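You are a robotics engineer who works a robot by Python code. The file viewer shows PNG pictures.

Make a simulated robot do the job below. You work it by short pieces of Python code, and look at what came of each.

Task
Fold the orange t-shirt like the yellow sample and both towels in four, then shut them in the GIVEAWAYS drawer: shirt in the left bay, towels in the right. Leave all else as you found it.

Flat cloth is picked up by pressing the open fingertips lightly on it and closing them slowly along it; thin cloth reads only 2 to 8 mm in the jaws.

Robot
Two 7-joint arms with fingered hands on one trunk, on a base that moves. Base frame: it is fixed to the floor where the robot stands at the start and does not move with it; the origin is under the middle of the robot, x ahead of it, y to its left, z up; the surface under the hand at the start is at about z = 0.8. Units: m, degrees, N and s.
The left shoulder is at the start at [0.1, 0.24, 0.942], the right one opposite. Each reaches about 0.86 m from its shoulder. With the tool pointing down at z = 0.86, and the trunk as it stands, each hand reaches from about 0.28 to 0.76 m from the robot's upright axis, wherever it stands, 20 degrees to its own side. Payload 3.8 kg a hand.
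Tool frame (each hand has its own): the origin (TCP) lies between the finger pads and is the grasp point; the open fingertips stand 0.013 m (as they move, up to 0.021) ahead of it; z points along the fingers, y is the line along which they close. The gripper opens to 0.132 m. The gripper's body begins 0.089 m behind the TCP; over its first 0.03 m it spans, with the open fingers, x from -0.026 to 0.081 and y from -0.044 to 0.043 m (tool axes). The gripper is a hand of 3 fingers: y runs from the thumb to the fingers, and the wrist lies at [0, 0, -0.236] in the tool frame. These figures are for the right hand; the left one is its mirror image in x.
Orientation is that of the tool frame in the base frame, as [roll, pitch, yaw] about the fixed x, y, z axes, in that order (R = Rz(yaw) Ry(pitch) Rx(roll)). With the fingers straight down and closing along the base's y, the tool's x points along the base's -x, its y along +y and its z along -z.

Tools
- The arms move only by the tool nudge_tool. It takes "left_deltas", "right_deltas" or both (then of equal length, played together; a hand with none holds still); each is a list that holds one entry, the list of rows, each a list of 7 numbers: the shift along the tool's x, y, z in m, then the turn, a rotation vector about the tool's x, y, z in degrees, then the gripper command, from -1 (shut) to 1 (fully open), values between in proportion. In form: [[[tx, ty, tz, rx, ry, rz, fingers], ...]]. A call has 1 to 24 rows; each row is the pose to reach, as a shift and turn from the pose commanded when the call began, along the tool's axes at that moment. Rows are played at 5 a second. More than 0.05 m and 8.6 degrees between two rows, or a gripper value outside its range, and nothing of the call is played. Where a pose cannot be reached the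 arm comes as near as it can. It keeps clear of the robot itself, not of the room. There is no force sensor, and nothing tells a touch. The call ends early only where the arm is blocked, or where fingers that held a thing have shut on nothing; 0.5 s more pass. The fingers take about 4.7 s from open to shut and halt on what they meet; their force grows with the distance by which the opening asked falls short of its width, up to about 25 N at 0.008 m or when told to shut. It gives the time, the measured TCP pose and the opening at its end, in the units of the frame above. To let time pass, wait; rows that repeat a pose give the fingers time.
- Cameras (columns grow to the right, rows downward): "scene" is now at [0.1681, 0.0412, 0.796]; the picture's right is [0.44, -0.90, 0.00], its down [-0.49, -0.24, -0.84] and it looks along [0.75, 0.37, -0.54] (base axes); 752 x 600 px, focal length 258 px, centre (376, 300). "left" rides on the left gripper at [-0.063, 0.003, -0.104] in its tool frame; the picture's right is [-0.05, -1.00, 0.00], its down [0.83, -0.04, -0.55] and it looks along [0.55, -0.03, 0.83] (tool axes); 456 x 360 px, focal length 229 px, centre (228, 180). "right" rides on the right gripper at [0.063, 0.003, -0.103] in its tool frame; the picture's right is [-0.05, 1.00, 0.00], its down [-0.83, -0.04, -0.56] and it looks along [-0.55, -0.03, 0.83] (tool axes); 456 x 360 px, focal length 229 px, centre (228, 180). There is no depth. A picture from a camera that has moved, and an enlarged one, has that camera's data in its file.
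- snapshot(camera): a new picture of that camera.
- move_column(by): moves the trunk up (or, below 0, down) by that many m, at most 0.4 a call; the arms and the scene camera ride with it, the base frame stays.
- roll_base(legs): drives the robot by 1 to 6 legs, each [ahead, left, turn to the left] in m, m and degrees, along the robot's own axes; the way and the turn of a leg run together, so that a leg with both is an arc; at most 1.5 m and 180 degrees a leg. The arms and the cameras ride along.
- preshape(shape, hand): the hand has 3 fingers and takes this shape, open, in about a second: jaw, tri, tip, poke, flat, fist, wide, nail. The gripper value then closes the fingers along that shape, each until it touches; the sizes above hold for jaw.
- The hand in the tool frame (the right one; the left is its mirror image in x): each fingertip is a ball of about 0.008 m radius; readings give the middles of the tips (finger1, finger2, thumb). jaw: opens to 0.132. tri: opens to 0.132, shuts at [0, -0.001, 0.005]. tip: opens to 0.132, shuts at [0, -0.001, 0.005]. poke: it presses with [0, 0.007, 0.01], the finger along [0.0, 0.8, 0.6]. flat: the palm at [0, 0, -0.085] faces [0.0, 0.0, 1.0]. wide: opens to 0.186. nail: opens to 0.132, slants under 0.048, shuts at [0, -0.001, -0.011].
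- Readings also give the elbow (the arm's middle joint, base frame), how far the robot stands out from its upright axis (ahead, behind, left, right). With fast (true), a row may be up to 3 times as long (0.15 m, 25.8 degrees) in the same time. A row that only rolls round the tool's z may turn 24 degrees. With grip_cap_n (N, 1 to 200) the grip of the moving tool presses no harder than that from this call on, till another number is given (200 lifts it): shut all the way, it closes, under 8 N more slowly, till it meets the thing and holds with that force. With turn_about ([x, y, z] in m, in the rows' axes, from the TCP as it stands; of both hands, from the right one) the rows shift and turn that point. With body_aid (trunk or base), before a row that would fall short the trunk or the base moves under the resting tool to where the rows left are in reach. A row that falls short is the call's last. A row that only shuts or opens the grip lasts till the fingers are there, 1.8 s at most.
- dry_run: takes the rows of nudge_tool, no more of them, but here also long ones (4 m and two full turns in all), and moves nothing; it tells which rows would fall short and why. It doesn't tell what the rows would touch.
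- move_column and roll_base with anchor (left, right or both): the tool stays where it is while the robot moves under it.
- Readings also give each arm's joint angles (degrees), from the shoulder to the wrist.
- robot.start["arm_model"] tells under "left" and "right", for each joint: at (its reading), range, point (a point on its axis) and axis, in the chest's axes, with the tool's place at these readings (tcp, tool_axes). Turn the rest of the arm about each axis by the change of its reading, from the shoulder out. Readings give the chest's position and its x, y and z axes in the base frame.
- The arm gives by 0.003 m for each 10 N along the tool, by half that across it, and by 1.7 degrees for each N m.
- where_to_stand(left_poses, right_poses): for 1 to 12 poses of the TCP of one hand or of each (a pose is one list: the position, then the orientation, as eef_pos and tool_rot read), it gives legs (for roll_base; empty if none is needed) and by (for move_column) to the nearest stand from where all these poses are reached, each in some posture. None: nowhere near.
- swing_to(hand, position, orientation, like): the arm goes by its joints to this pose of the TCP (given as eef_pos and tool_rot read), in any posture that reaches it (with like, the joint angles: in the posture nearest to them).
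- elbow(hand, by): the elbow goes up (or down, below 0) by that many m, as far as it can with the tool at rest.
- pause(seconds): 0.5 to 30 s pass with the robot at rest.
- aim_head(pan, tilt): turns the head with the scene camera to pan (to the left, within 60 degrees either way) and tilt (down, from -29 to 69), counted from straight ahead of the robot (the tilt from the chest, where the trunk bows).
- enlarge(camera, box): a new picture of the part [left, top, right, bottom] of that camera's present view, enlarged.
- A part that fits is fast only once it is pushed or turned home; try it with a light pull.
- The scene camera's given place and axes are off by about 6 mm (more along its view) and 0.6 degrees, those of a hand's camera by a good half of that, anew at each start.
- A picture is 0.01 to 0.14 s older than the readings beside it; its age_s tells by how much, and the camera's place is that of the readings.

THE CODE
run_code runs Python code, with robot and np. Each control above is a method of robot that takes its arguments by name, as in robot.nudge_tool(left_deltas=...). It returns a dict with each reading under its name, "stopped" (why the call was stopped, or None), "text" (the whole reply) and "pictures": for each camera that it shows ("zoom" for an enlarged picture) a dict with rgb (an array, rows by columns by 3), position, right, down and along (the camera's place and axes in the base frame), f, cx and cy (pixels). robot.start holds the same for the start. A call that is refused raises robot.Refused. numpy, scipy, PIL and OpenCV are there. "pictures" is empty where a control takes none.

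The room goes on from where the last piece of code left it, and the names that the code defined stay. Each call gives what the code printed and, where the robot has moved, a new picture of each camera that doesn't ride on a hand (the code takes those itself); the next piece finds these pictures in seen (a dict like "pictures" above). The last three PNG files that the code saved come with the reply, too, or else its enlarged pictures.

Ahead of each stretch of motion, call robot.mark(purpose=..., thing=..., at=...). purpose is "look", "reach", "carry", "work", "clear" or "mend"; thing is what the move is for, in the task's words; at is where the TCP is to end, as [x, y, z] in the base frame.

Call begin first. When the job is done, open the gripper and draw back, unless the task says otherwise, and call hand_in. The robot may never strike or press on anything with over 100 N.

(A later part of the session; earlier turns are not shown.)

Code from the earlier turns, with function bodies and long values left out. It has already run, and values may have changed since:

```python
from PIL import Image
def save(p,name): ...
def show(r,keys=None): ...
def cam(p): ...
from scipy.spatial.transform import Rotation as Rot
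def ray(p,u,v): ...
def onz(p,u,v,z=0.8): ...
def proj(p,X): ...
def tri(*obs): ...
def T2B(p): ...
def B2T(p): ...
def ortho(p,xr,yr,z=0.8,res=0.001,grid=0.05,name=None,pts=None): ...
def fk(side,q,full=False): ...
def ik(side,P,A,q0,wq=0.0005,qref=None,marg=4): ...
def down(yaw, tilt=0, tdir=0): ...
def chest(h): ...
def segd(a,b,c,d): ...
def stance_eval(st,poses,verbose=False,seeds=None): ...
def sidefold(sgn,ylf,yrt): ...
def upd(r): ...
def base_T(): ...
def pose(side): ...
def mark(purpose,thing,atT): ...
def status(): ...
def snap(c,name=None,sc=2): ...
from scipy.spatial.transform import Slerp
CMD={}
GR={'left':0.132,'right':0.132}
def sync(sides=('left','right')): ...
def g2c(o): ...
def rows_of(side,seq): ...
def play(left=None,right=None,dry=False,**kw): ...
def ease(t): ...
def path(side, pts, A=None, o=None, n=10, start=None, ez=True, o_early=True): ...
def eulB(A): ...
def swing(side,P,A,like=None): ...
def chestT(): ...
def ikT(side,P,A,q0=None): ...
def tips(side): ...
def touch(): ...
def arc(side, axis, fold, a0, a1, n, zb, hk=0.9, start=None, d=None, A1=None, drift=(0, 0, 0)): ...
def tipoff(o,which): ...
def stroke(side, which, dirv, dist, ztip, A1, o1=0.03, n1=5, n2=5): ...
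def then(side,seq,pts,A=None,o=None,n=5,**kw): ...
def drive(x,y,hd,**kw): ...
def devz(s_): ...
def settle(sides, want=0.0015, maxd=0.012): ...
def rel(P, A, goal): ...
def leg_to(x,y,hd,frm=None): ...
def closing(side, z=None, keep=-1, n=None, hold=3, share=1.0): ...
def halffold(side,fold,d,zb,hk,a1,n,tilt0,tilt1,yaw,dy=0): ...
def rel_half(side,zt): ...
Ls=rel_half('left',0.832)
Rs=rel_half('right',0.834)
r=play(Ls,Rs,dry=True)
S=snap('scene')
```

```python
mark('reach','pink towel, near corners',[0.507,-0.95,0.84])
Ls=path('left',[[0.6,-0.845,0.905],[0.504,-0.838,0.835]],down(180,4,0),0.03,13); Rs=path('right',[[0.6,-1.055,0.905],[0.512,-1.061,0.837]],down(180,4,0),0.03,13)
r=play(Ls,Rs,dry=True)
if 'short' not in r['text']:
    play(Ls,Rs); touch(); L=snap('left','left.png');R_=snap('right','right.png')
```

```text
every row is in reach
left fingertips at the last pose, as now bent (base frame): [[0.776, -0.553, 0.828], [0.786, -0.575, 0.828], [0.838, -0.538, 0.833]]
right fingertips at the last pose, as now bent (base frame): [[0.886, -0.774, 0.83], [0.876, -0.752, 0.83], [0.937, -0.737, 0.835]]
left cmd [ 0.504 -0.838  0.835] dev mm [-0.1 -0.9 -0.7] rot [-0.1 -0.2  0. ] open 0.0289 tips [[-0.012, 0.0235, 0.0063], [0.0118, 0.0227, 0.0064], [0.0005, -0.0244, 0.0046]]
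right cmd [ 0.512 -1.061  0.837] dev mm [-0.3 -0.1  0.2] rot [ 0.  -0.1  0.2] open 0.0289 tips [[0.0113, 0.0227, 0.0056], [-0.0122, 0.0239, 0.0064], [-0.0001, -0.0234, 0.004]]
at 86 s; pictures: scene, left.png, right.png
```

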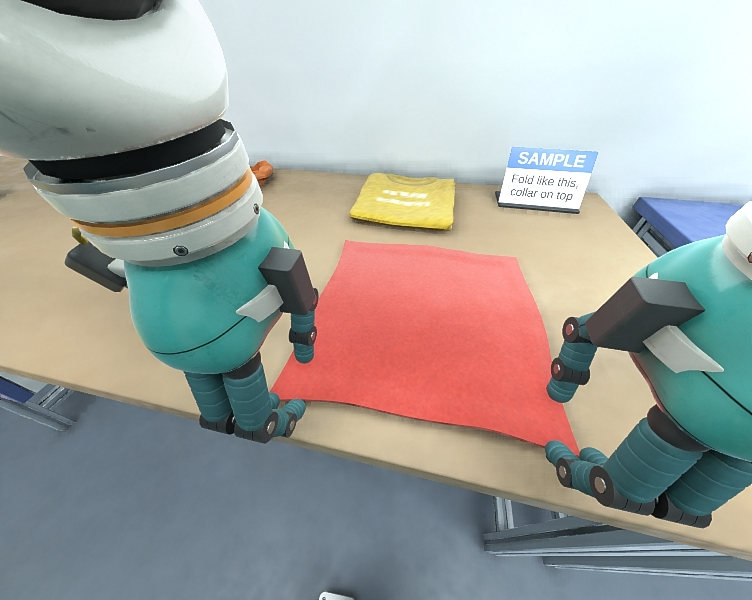

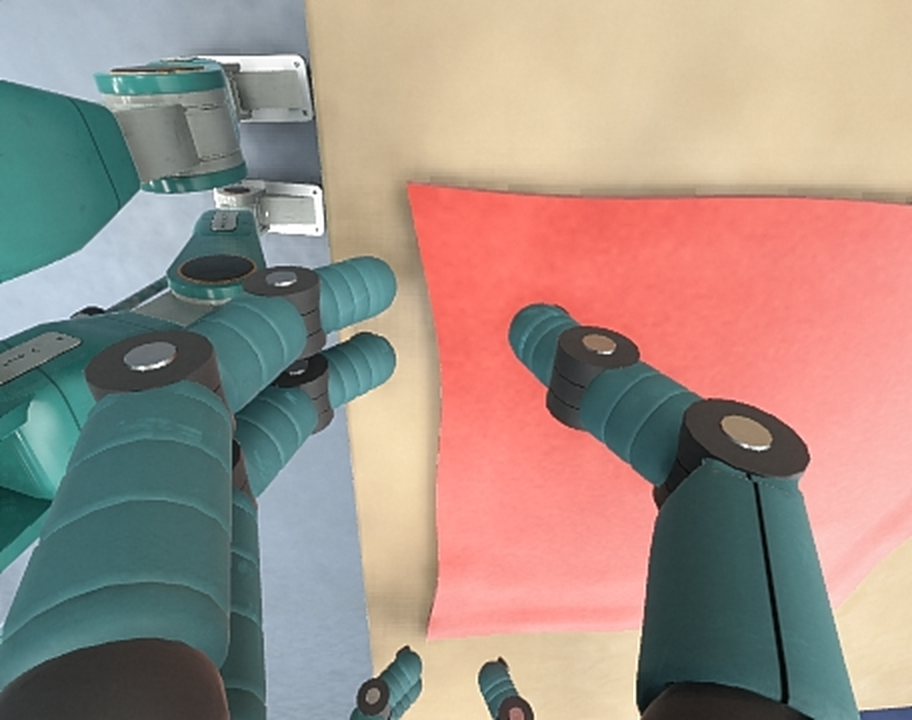

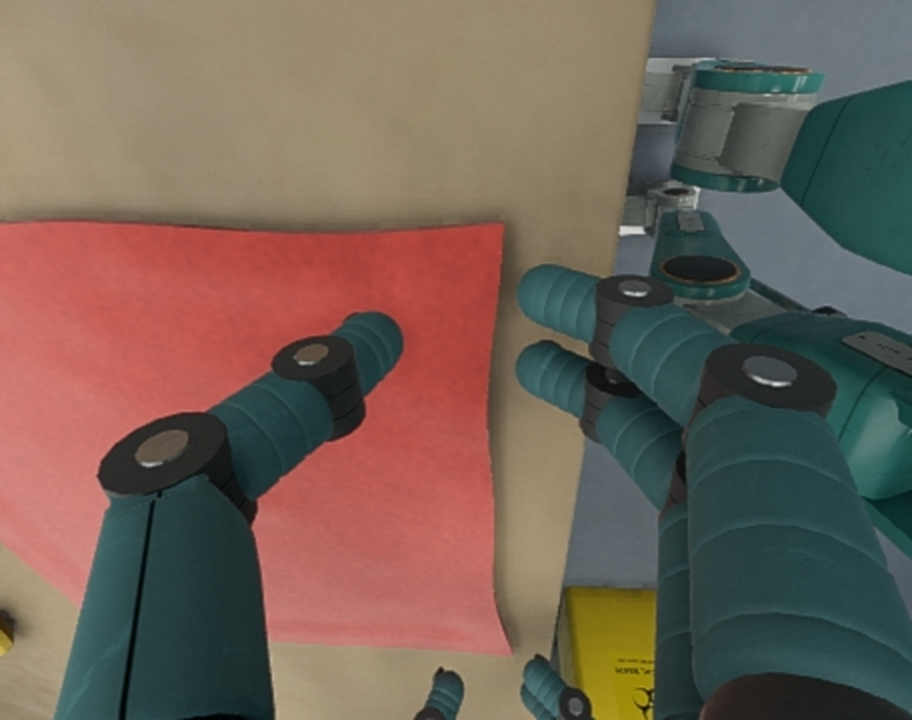

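```python
for uv in [(407,182),(428,290),(428,638)]: print('L',np.round(B2T(onz(L,uv[0]/2,uv[1]/2,0.803)),4))
for uv in [(504,223),(494,320),(511,655)]: print('R',np.round(B2T(onz(R_,uv[0]/2,uv[1]/2,0.805)),4))
def settle(sides,want=0.0015,maxd=0.012):
    z0={s_:CMD[s_][0][2] for s_ in sides}
    for it in range(5):
        todo={s_:[(CMD[s_][0]-[0,0,0.003],CMD[s_][1],GR[s_])] for s_ in sides if devz(s_)<0.0011 and z0[s_]-CMD[s_][0][2]<maxd}
        if not todo: break
        play(**todo)
    return {s_:pose(s_)[0][2]-want for s_ in sides}
play(path('left',[[0.504,-0.835,0.8095]],n=4),path('right',[[0.513,-1.061,0.812]],n=4)); touch()
zc=settle(('left','right')); print(zc)
L=snap('left');R_=snap('right')
Image.fromarray(np.hstack([L['rgb'],R_['rgb']])).save('z1.png')
play(closing('left',zc['left']),closing('right',zc['right'])); touch()
L=snap('left','left.png');R_=snap('right','right.png')
```

```text
L [ 0.4907 -0.8059  0.803 ]
L [ 0.4971 -0.8388  0.803 ]
L [ 0.5006 -1.0663  0.803 ]
R [ 0.4996 -1.0823  0.805 ]
R [ 0.5027 -1.0499  0.805 ]
R [ 0.4934 -0.8145  0.805 ]
left cmd [ 0.504  -0.835   0.8095] dev mm [-0.5 -1.1  1.7] rot [-0.1 -0.1 -0.1] open 0.0289 tips [[-0.0122, 0.0218, 0.0049], [0.0119, 0.0236, 0.0047], [0.0005, -0.0244, 0.0046]]
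right cmd [ 0.513 -1.061  0.812] dev mm [-0.5 -0.4  1.9] rot [ 0.  -0.   0.3] open 0.0293 tips [[0.0119, 0.0233, 0.0044], [-0.012, 0.0226, 0.0059], [-0.0001, -0.0234, 0.004]]
{'left': np.float64(0.8097000000000001), 'right': np.float64(0.8124)}
left cmd [ 0.517  -0.835   0.8088] dev mm [-0.3 -0.3 -0.1] rot [-0.1 -0.2  0. ] open 0.0 tips [[-0.0122, 0.0024, 0.0031], [0.0122, 0.0009, 0.0024], [-0.0001, 0.001, -0.0003]]
right cmd [ 0.526  -1.061   0.8115] dev mm [ 0.2 -0.4  0.2] rot [ 0.  -0.1  0.2] open 0.0004 tips [[0.0128, 0.0032, 0.0021], [-0.0122, 0.0014, 0.0021], [0.0006, 0.0012, -0.0007]]
at 89 s; pictures: scene, z1.png, left.png, right.png
```

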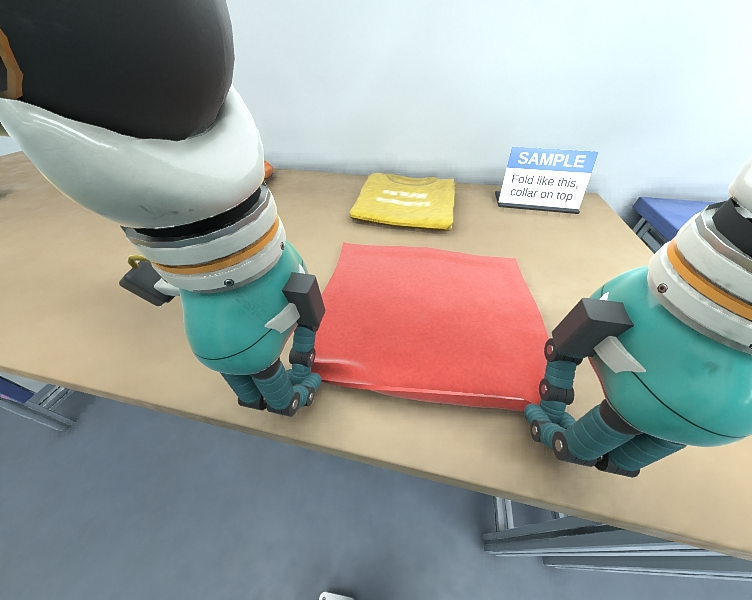

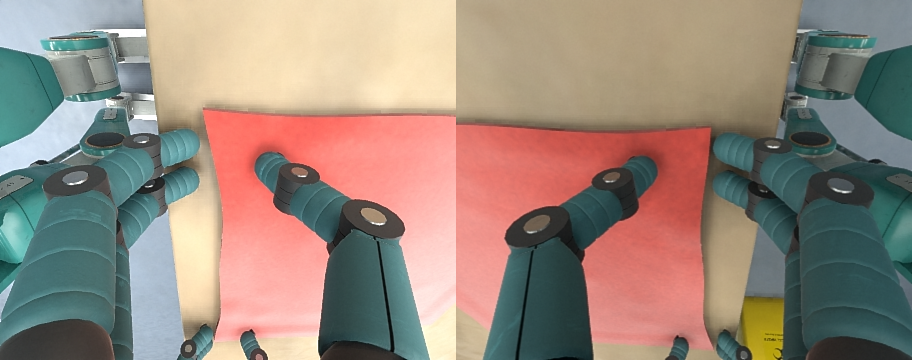

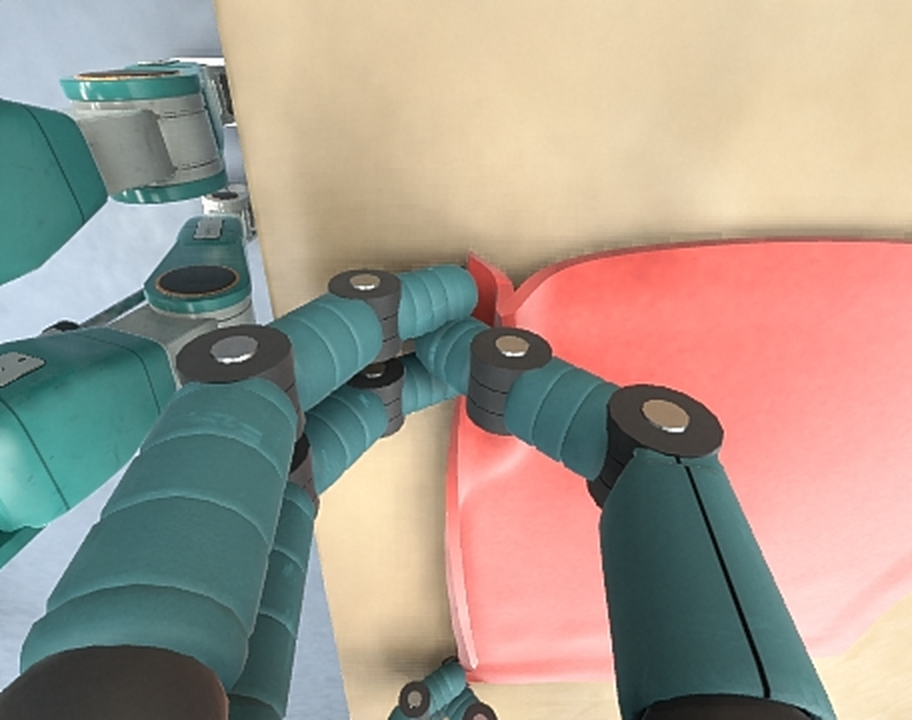

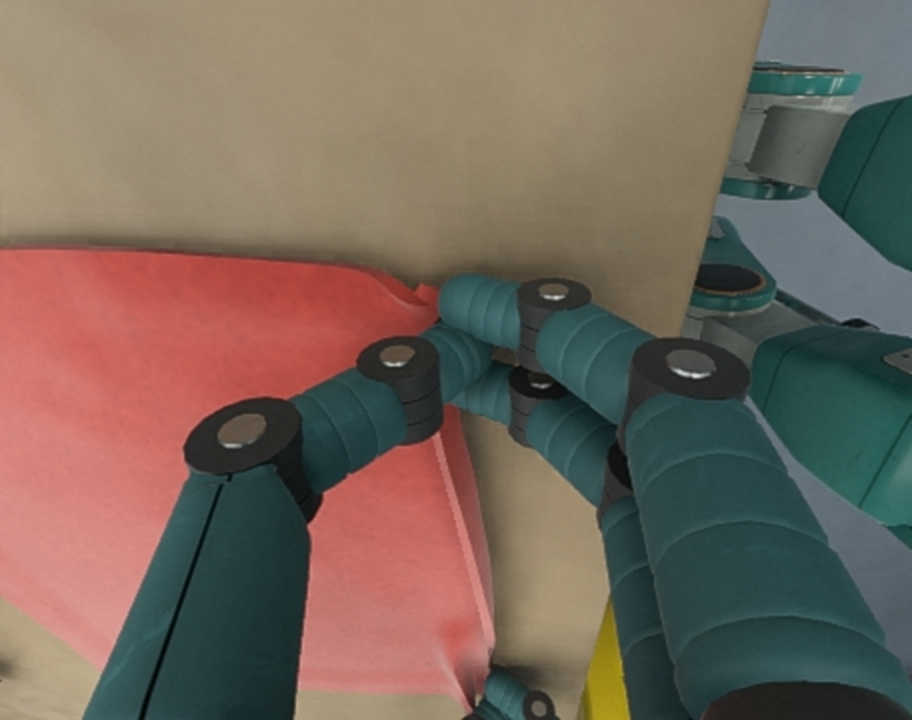

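```python
mark('work','pink towel: first fold',[0.755,-0.945,0.825])
play(path('left',[[0.524,-0.835,0.85]],n=4),path('right',[[0.532,-1.061,0.852]],n=4)); touch()
L=snap('left','left.png');R_=snap('right','right.png')
```

```text
left cmd [ 0.524 -0.835  0.85 ] dev mm [ 0.  -0.2 -0.4] rot [-0.2 -0.2  0. ] open 0.0 tips [[-0.0122, 0.0024, 0.0031], [0.012, 0.0013, 0.0028], [-0.0001, 0.001, -0.0003]]
right cmd [ 0.532 -1.061  0.852] dev mm [-0.2  0.   0.3] rot [ 0.  -0.   0.2] open 0.0 tips [[0.0125, 0.0002, 0.0024], [-0.0122, 0.0014, 0.0021], [-0.0002, 0.0012, -0.0022]]
at 91 s; pictures: scene, left.png, right.png
```

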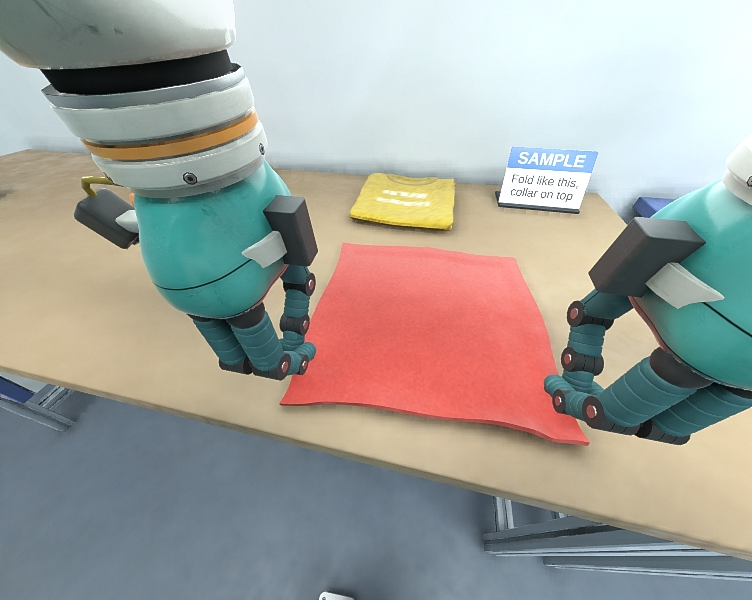

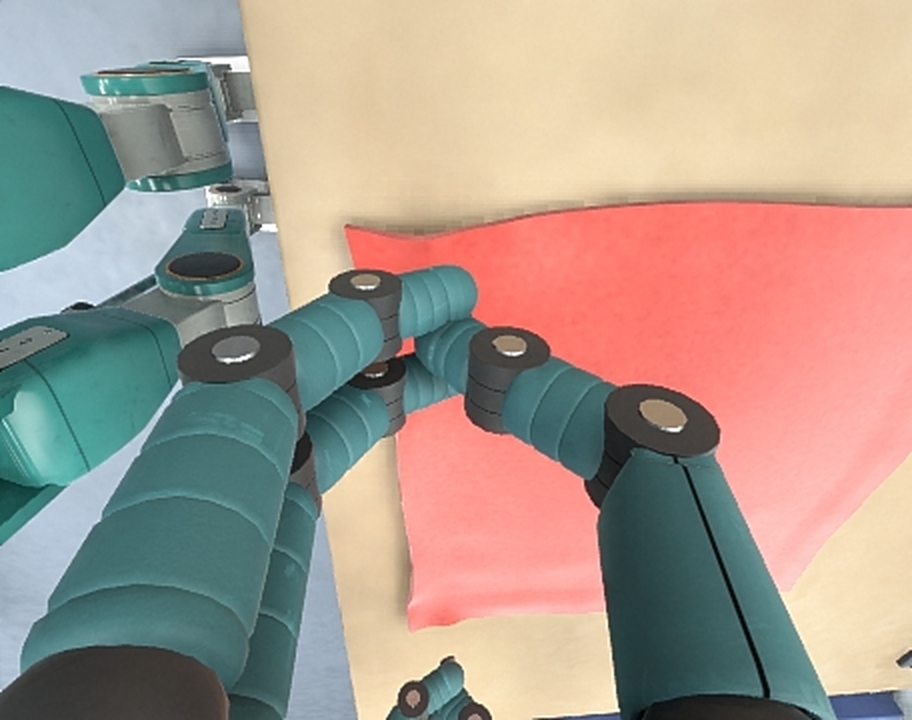

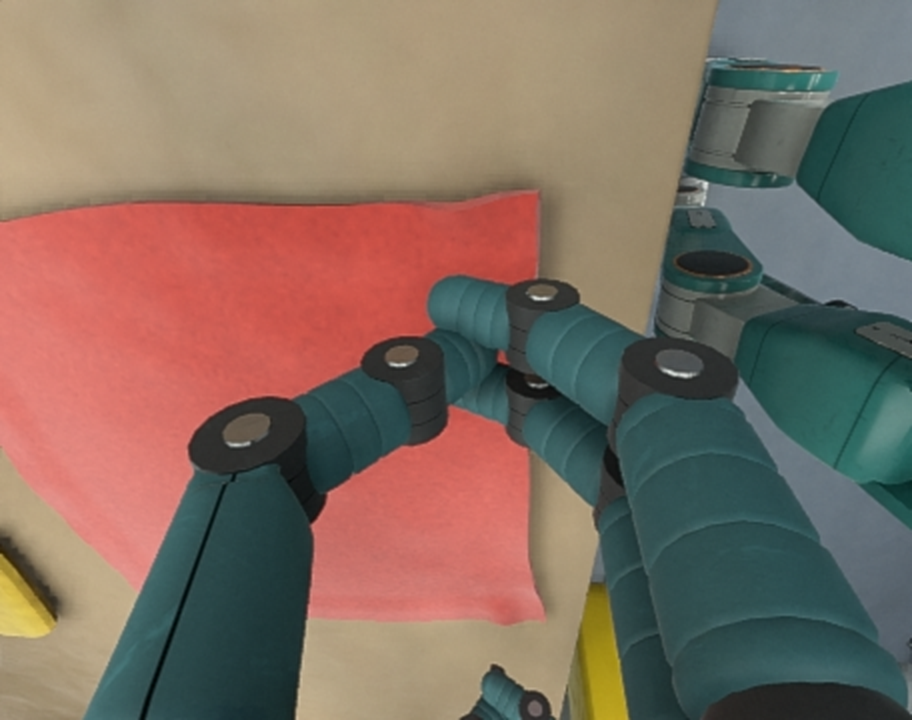

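```python
for uv in [(344,225),(400,480),(408,630)]: print('L',np.round(B2T(onz(L,uv[0]/2,uv[1]/2,0.803)),4))
for uv in [(540,191),(539,270),(545,619)]: print('R',np.round(B2T(onz(R_,uv[0]/2,uv[1]/2,0.805)),4))
mark('mend','pink towel, near corners',[0.52,-0.95,0.81])
Ls=path('left',[[0.514,-0.841,0.835]],down(180),0.046,8); Rs=path('right',[[0.522,-1.059,0.837]],down(180),0.046,8)
Ls=then('left',Ls,[[0.514,-0.841,0.8085]],n=4); Rs=then('right',Rs,[[0.522,-1.059,0.811]],n=4)
play(Ls,Rs); touch()
zc=settle(('left','right'),want=0.002); print(zc)
L=snap('left','left.png');R_=snap('right','right.png')
```

```text
L [ 0.4898 -0.8199  0.803 ]
L [ 0.5057 -0.9413  0.803 ]
L [ 0.5084 -1.0839  0.803 ]
R [ 0.5079 -1.0876  0.805 ]
R [ 0.5069 -1.0613  0.805 ]
R [ 0.492  -0.8299  0.805 ]
left cmd [ 0.514  -0.841   0.8085] dev mm [ 0.4 -0.4  1.8] rot [-0.  -0.4  0. ] open 0.0464 tips [[-0.0124, 0.0315, 0.006], [0.0117, 0.0307, 0.0049], [0.0005, -0.0319, 0.0042]]
right cmd [ 0.522 -1.059  0.811] dev mm [ 0.5 -0.5  2.2] rot [ 0.1 -0.4  0.1] open 0.046 tips [[0.012, 0.0311, 0.0061], [-0.0116, 0.0308, 0.0051], [0.0004, -0.0302, 0.0038]]
{'left': np.float64(0.8083), 'right': np.float64(0.8112)}
at 94 s; pictures: scene, left.png, right.png
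```

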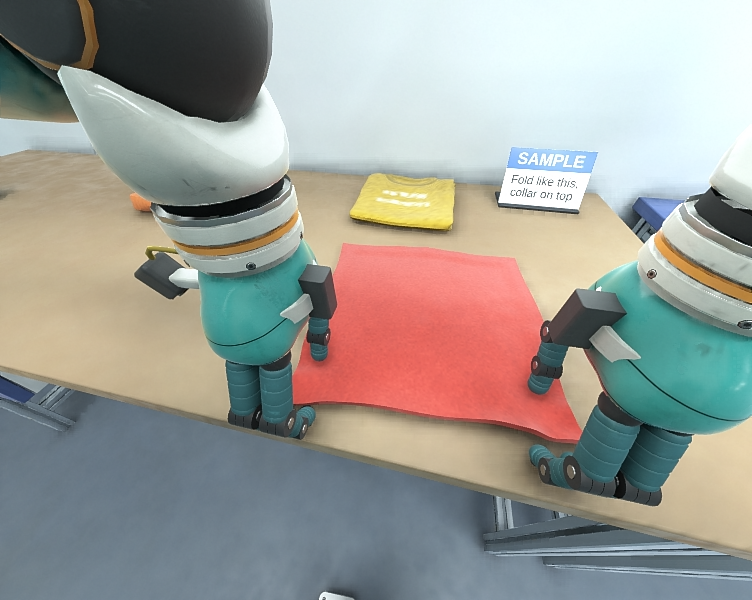

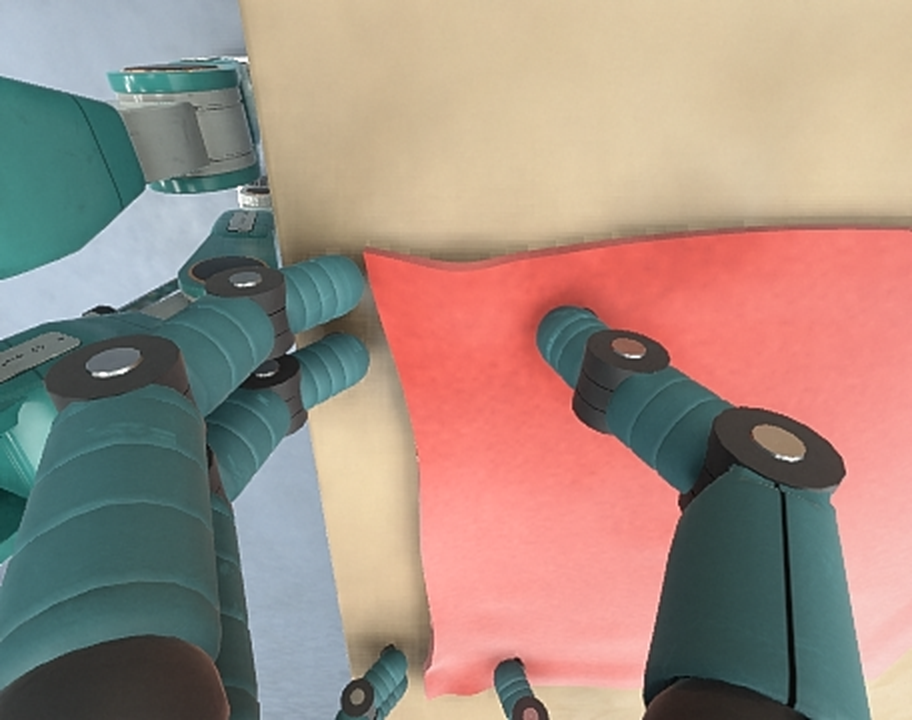

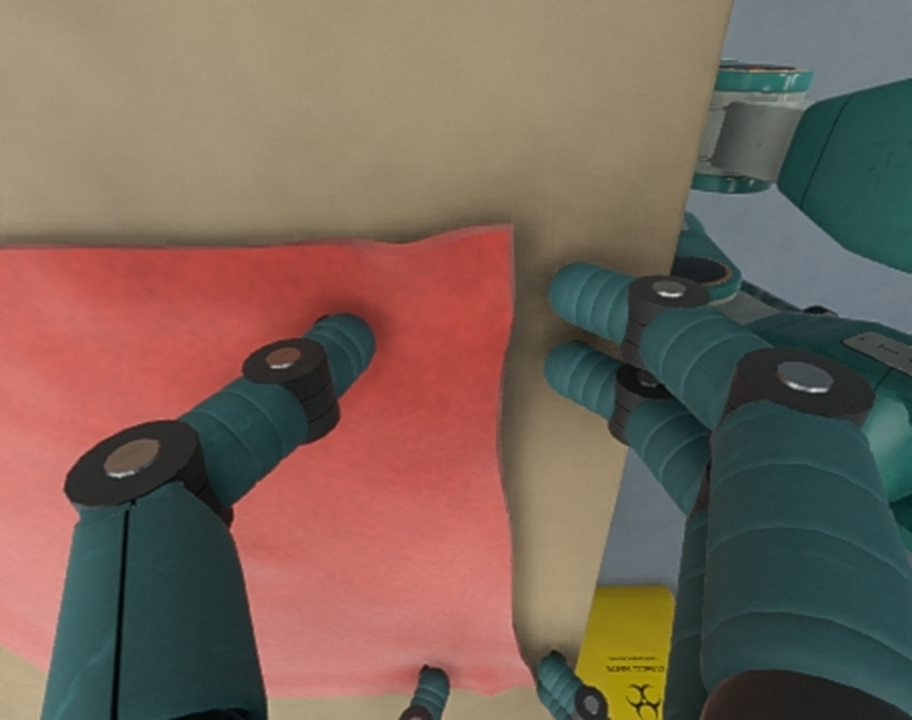

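```python
def sink(seq,dz):
    n=len(seq); return [(P-np.array([0,0,dz*min(1,(i+1)/(n-3))]),A,o) for i,(P,A,o) in enumerate(seq)]
play(sink(closing('left',zc['left']),0.0015),sink(closing('right',zc['right']),0.0015)); touch()
L=snap('left','left.png');R_=snap('right','right.png')
```

```text
left cmd [ 0.535  -0.841   0.8068] dev mm [-1.3 -1.   1.8] rot [-0.  -0.2 -0.1] open 0.0129 tips [[-0.0109, 0.0102, 0.0028], [0.012, 0.0108, 0.0032], [0.0001, -0.0069, 0.0006]]
right cmd [ 0.543  -1.059   0.8097] dev mm [-0.6 -0.2  1.8] rot [ 0.1 -0.1  0.2] open 0.0105 tips [[0.0119, 0.0105, 0.004], [-0.0122, 0.01, 0.0033], [0.0004, -0.0061, -0.0002]]
at 96 s; pictures: scene, left.png, right.png
```

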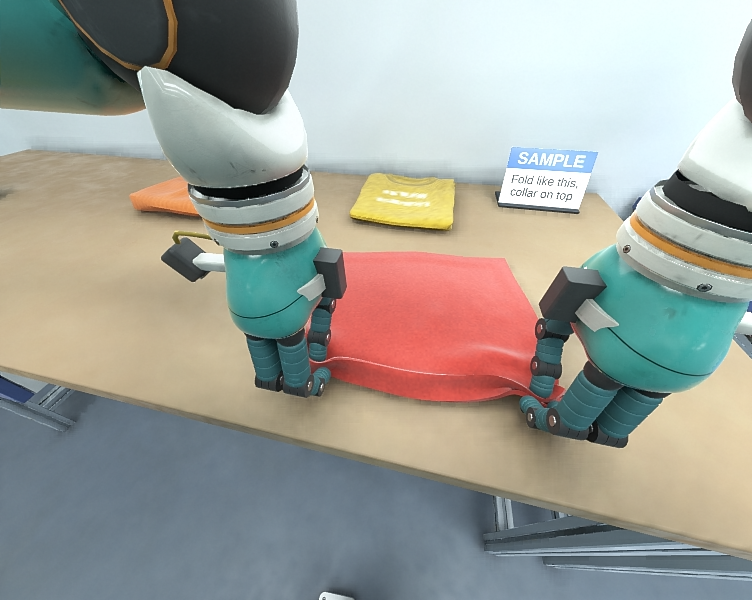

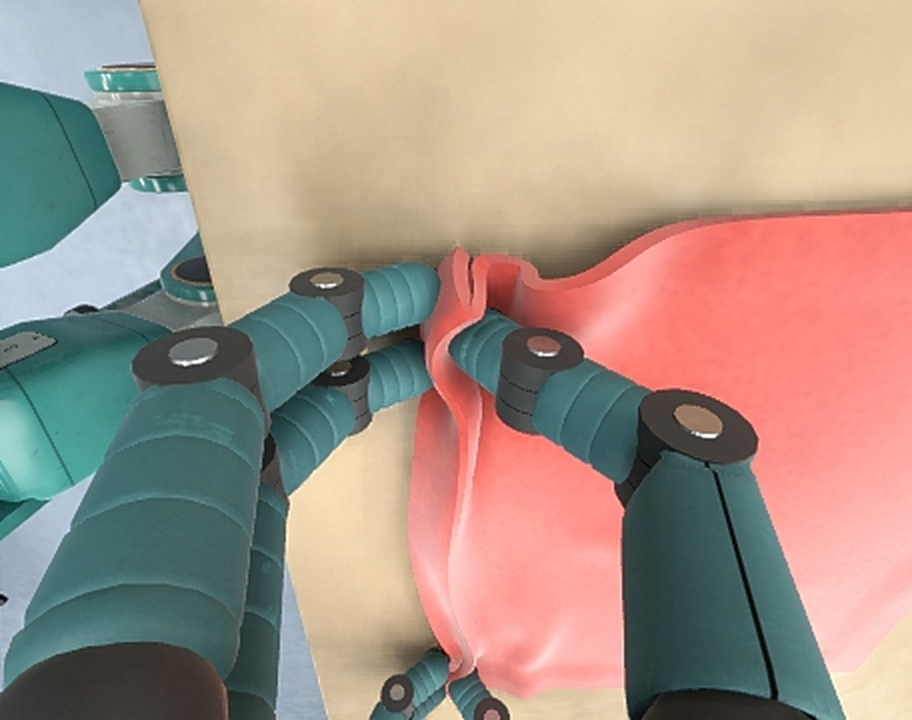

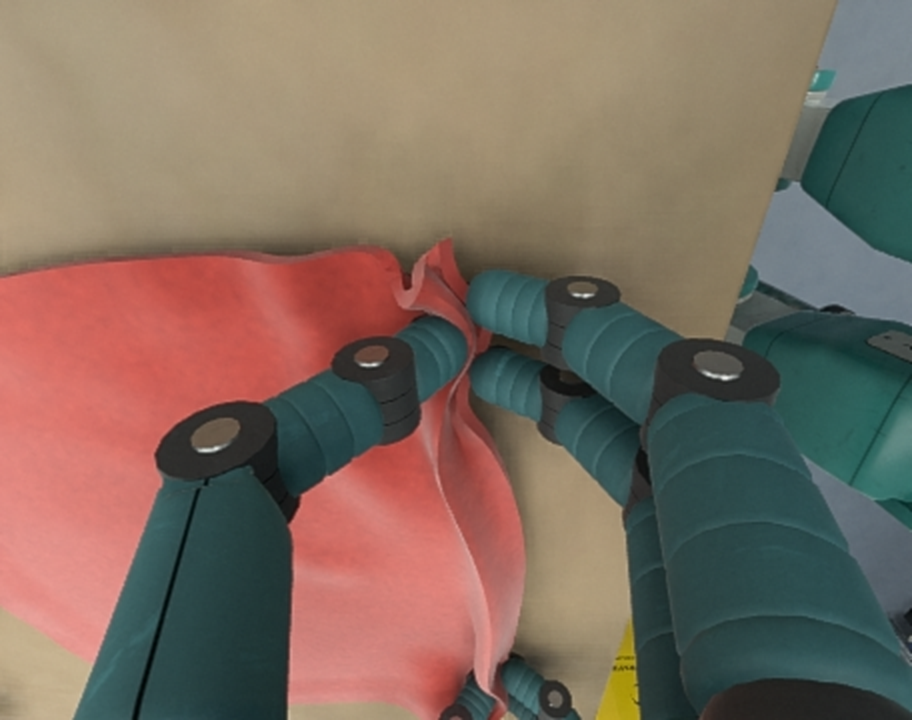

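```python
S=seen['scene']
for uv in [(504,258),(420,253),(346,251)]: print('S',np.round(B2T(onz(S,*uv,0.806)),4))
ortho(S,(0.42,0.92),(-1.2,-0.7),z=0.806,res=0.0007,name='o1.png')
for uv in [(700,220),(905,212)]: print('L',np.round(B2T(onz(L,uv[0]/2,uv[1]/2,0.803)),4))
for uv in [(200,255),(5,277)]: print('R',np.round(B2T(onz(R_,uv[0]/2,uv[1]/2,0.805)),4))
```

```text
S [ 0.7651 -1.0594  0.806 ]
S [ 0.7513 -0.9321  0.806 ]
S [ 0.732  -0.8169  0.806 ]
L [ 0.5901 -0.8082  0.803 ]
L [ 0.6379 -0.8041  0.803 ]
R [ 0.6057 -1.0841  0.805 ]
R [ 0.6579 -1.0808  0.805 ]
at 96 s; pictures: o1.png
```

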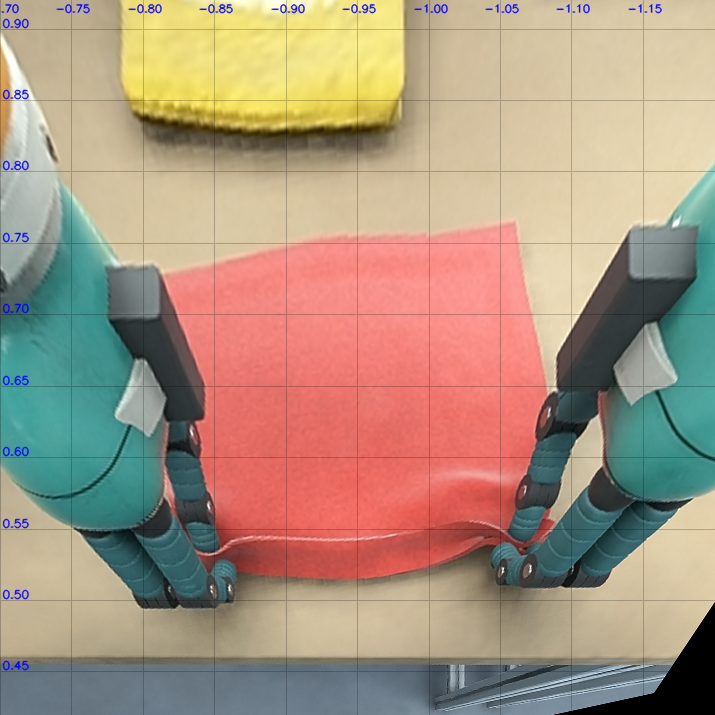

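```python
def foldto(side,end,h,n,A1,lead=1.0):
    P0,A0=CMD[side]; end=np.array(end,float); sl=Slerp([0,1],Rot.from_matrix([A0,A1])); out=[]
    for i in range(1,n+1):
        t=ease(i/n); a=np.pi*t; k=(1-np.cos(a))/2
        P=P0+(end-P0)*k; P[2]+=h*np.sin(a)
        out.append((P,sl(min(1,t*lead)).as_matrix(),GR[side]))
    return out
mark('work','pink towel: first fold',[0.70,-0.93,0.822])
Ls=foldto('left',[0.678,-0.822,0.821],0.068,16,down(186,18,186)); Rs=foldto('right',[0.716,-1.04,0.823],0.08,16,down(186,15,186))
r=play(Ls,Rs,dry=True)
if 'short' not in r['text']:
    play(Ls,Rs); touch(); L=snap('left','left.png');R_=snap('right','right.png'); ortho(snap('scene'),(0.42,0.92),(-1.2,-0.7),z=0.808,res=0.0007,name='o1.png')
```

```text
every row is in reach
left fingertips at the last pose, as now bent (base frame): [[0.944, -0.459, 0.822], [0.956, -0.48, 0.822], [0.965, -0.46, 0.819]]
right fingertips at the last pose, as now bent (base frame): [[1.082, -0.661, 0.822], [1.07, -0.641, 0.822], [1.09, -0.643, 0.821]]
left cmd [ 0.678 -0.822  0.821] dev mm [-0.1 -0.8 -0.2] rot [-0.1 -0.1  0. ] open 0.0094 tips [[-0.0121, 0.011, 0.004], [0.0117, 0.0107, 0.0043], [-0.0003, -0.0064, 0.0007]]
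right cmd [ 0.716 -1.04   0.823] dev mm [-0.2 -0.4  0.4] rot [ 0.  -0.3 -0.2] open 0.0097 tips [[0.0117, 0.0089, 0.0042], [-0.0122, 0.01, 0.0033], [0.0004, -0.0061, -0.0002]]
at 100 s; pictures: scene, left.png, right.png, o1.png
```

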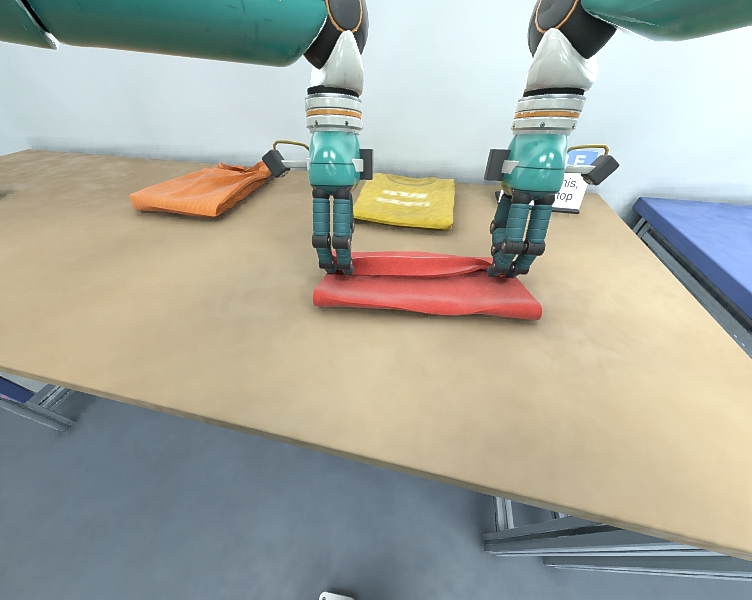

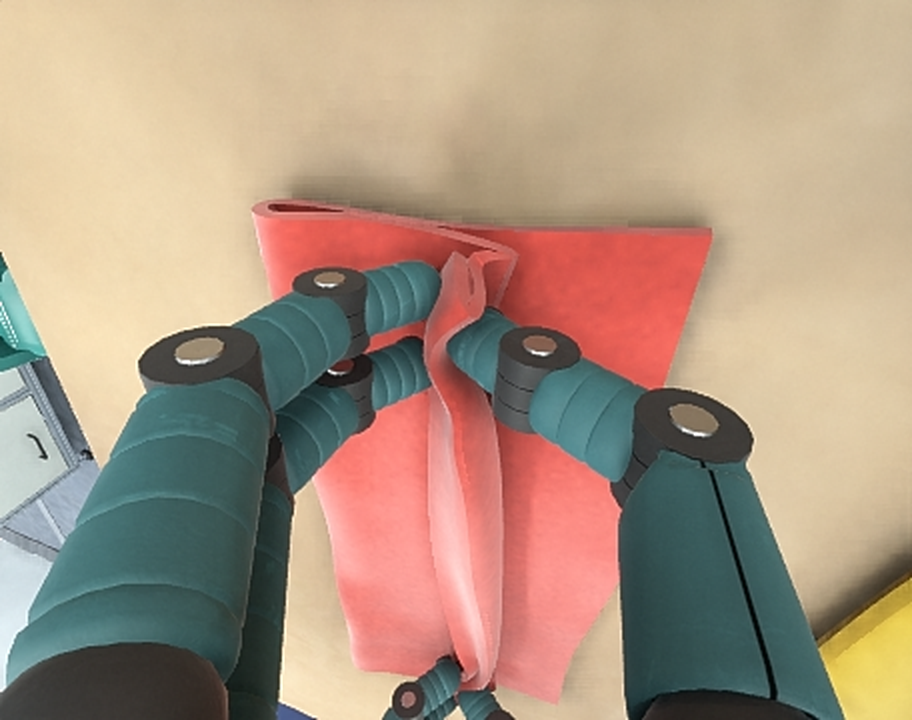

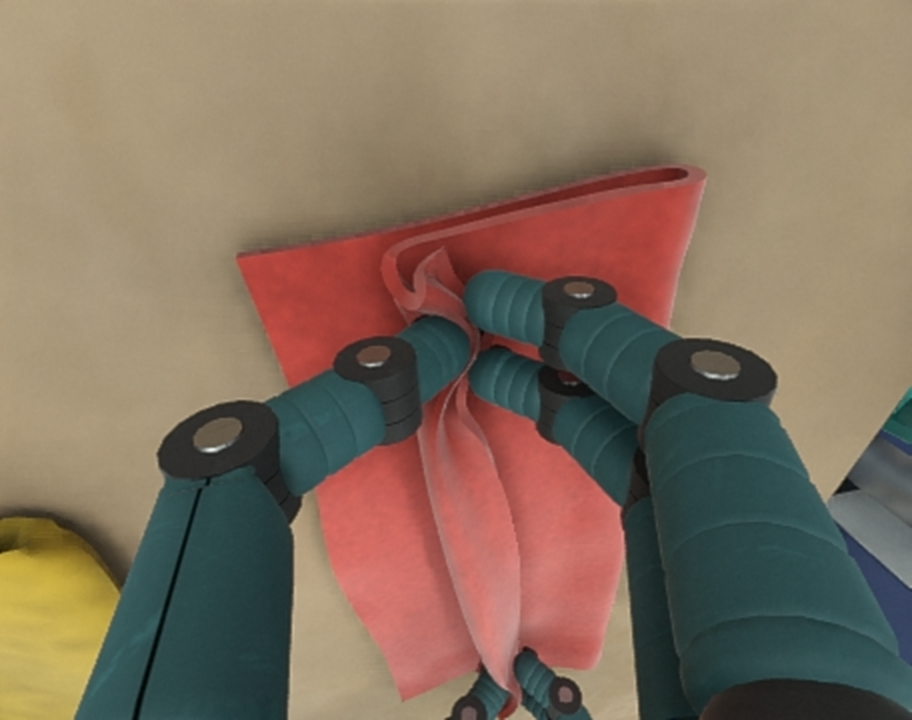

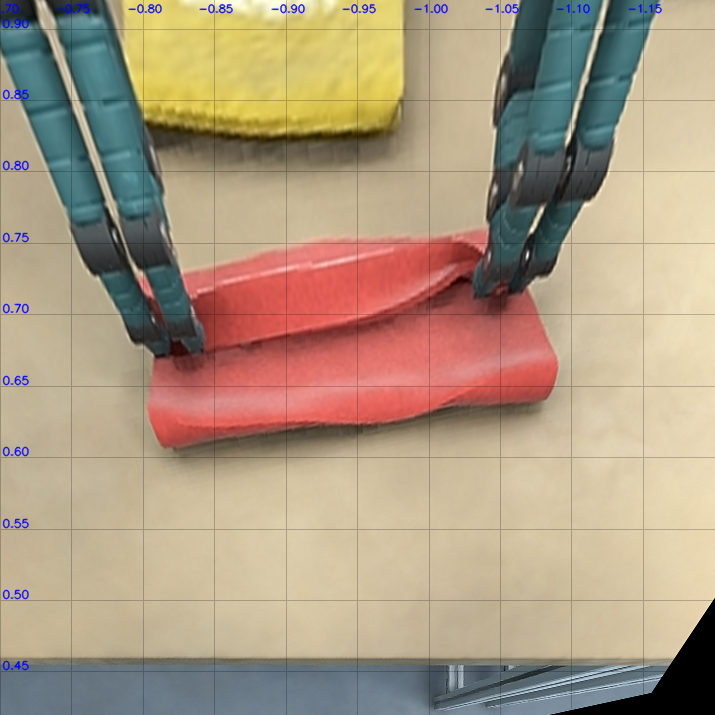

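```python
for n,uv,z in [('fold',(252,208),0.808),('far',(712,232),0.801),('turn',(517,255),0.808)]: print('L',n,np.round(B2T(onz(L,uv[0]/2,uv[1]/2,z)),4))
for n,uv,z in [('fold',(706,174),0.81),('far',(237,258),0.804),('turn',(383,262),0.812)]: print('R',n,np.round(B2T(onz(R_,uv[0]/2,uv[1]/2,z)),4))
```

```text
L fold [ 0.6067 -0.8073  0.808 ]
L far [ 0.7285 -0.7854  0.801 ]
L turn [ 0.6861 -0.8003  0.808 ]
R fold [ 0.6423 -1.0796  0.81  ]
R far [ 0.7688 -1.0592  0.804 ]
R turn [ 0.7336 -1.0593  0.812 ]
at 100 s; pictures: none, as the robot has not moved
```

```python
Ls=path('left',[[0.655,-0.825,0.85],[0.645,-0.826,0.842],[0.657,-0.824,0.821]],n=7); Rs=path('right',[[0.70,-1.042,0.85],[0.692,-1.043,0.842],[0.704,-1.042,0.823]],n=7)
play(Ls,Rs); L=snap('left','left.png');R_=snap('right','right.png')
```

```text
at 102 s; pictures: scene, left.png, right.png
```

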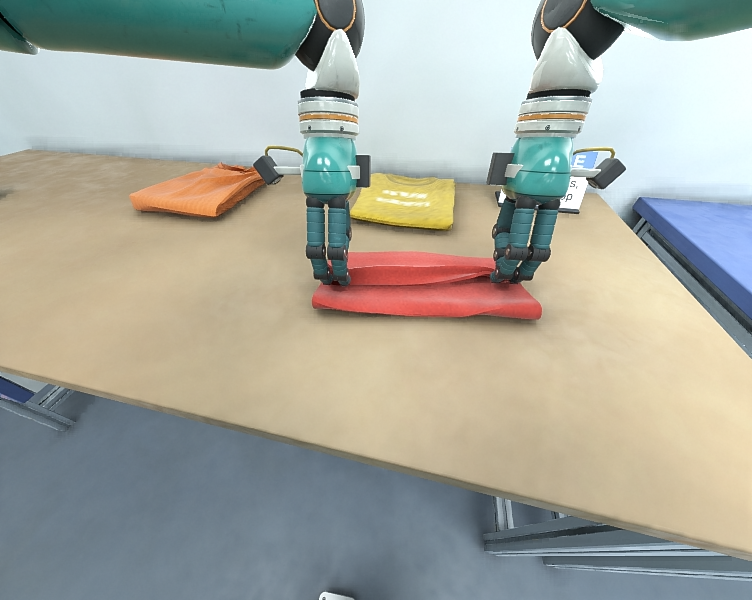

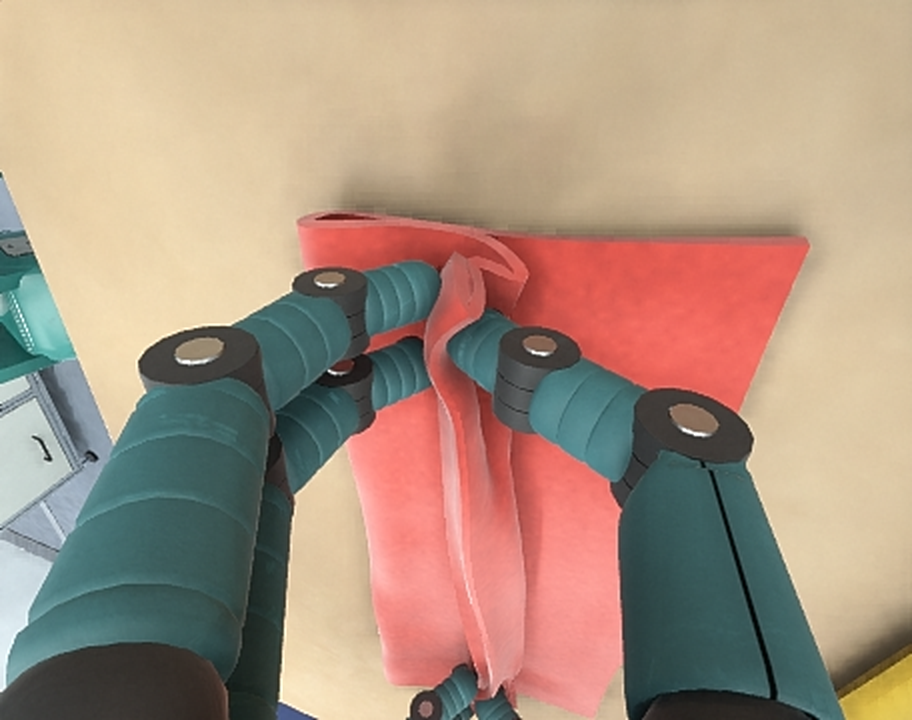

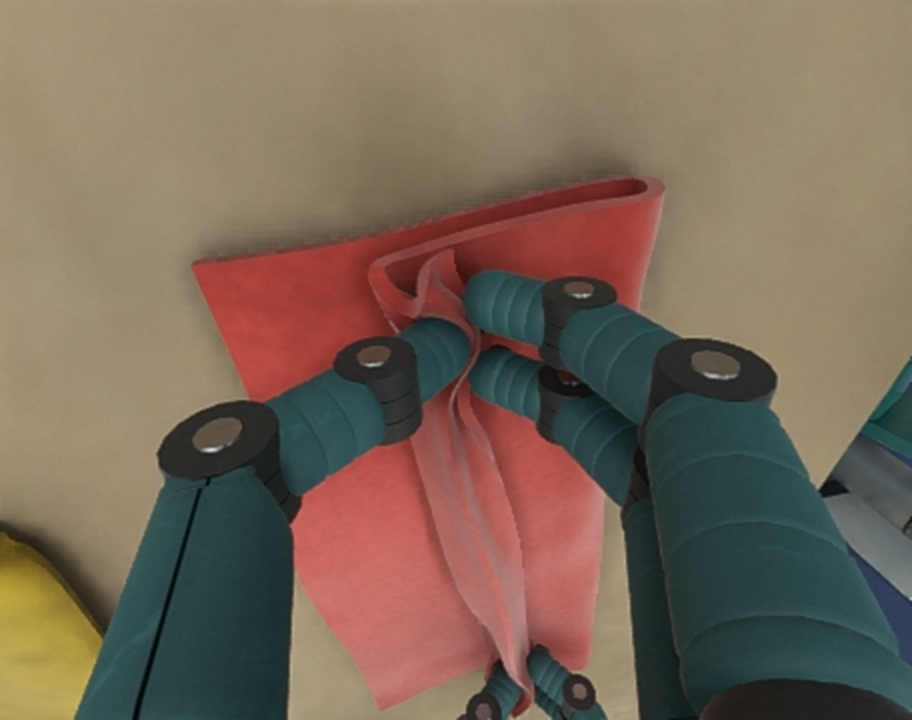

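```python
dv=[np.cos(np.radians(7)),np.sin(np.radians(7)),0]
Ls=stroke('left',1,dv,0.06,0.816,down(186),o1=0.036,n1=5,n2=7); Rs=stroke('right',1,dv,0.05,0.819,down(186),o1=0.036,n1=5,n2=7)
Ls=then('left',Ls,[Ls[-1][0]+[0,0.01,0.08]],o=0.046,n=4); Rs=then('right',Rs,[Rs[-1][0]+[-0.01,-0.01,0.08]],o=0.046,n=4)
r=play(Ls,Rs,dry=True)
if 'short' not in r['text']:
    mark('clear','pink towel',[0.76,-0.93,0.9])
    play(Ls,Rs); status(); L=snap('left','left.png');R_=snap('right','right.png'); ortho(snap('scene'),(0.42,0.92),(-1.2,-0.7),z=0.808,res=0.0007,name='o1.png')
```

```text
every row is in reach
left fingertips at the last pose, as now bent (base frame): [[0.987, -0.42, 0.897], [1.0, -0.44, 0.897], [1.009, -0.421, 0.9]]
right fingertips at the last pose, as now bent (base frame): [[1.126, -0.646, 0.9], [1.113, -0.626, 0.9], [1.133, -0.628, 0.904]]
t 105.5 stopped None base [ 0.213 -0.956  0.2  ] chest z 1.1821
  left [ 0.7327 -0.8051  0.9009] y [-0.99 -0.1   0.  ] z [-0.  0. -1.] open 0.0449 q [77.6, 43.5, -63.6, 82.3, -99.7, 90.7, 58.6]
  right [ 0.761  -1.0446  0.9044] y [-0.99 -0.11 -0.  ] z [-0.  0. -1.] open 0.0452 q [89.5, 35.7, -78.4, 69.8, 90.5, -82.3, -133.8]
at 105 s; pictures: scene, left.png, right.png, o1.png
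```

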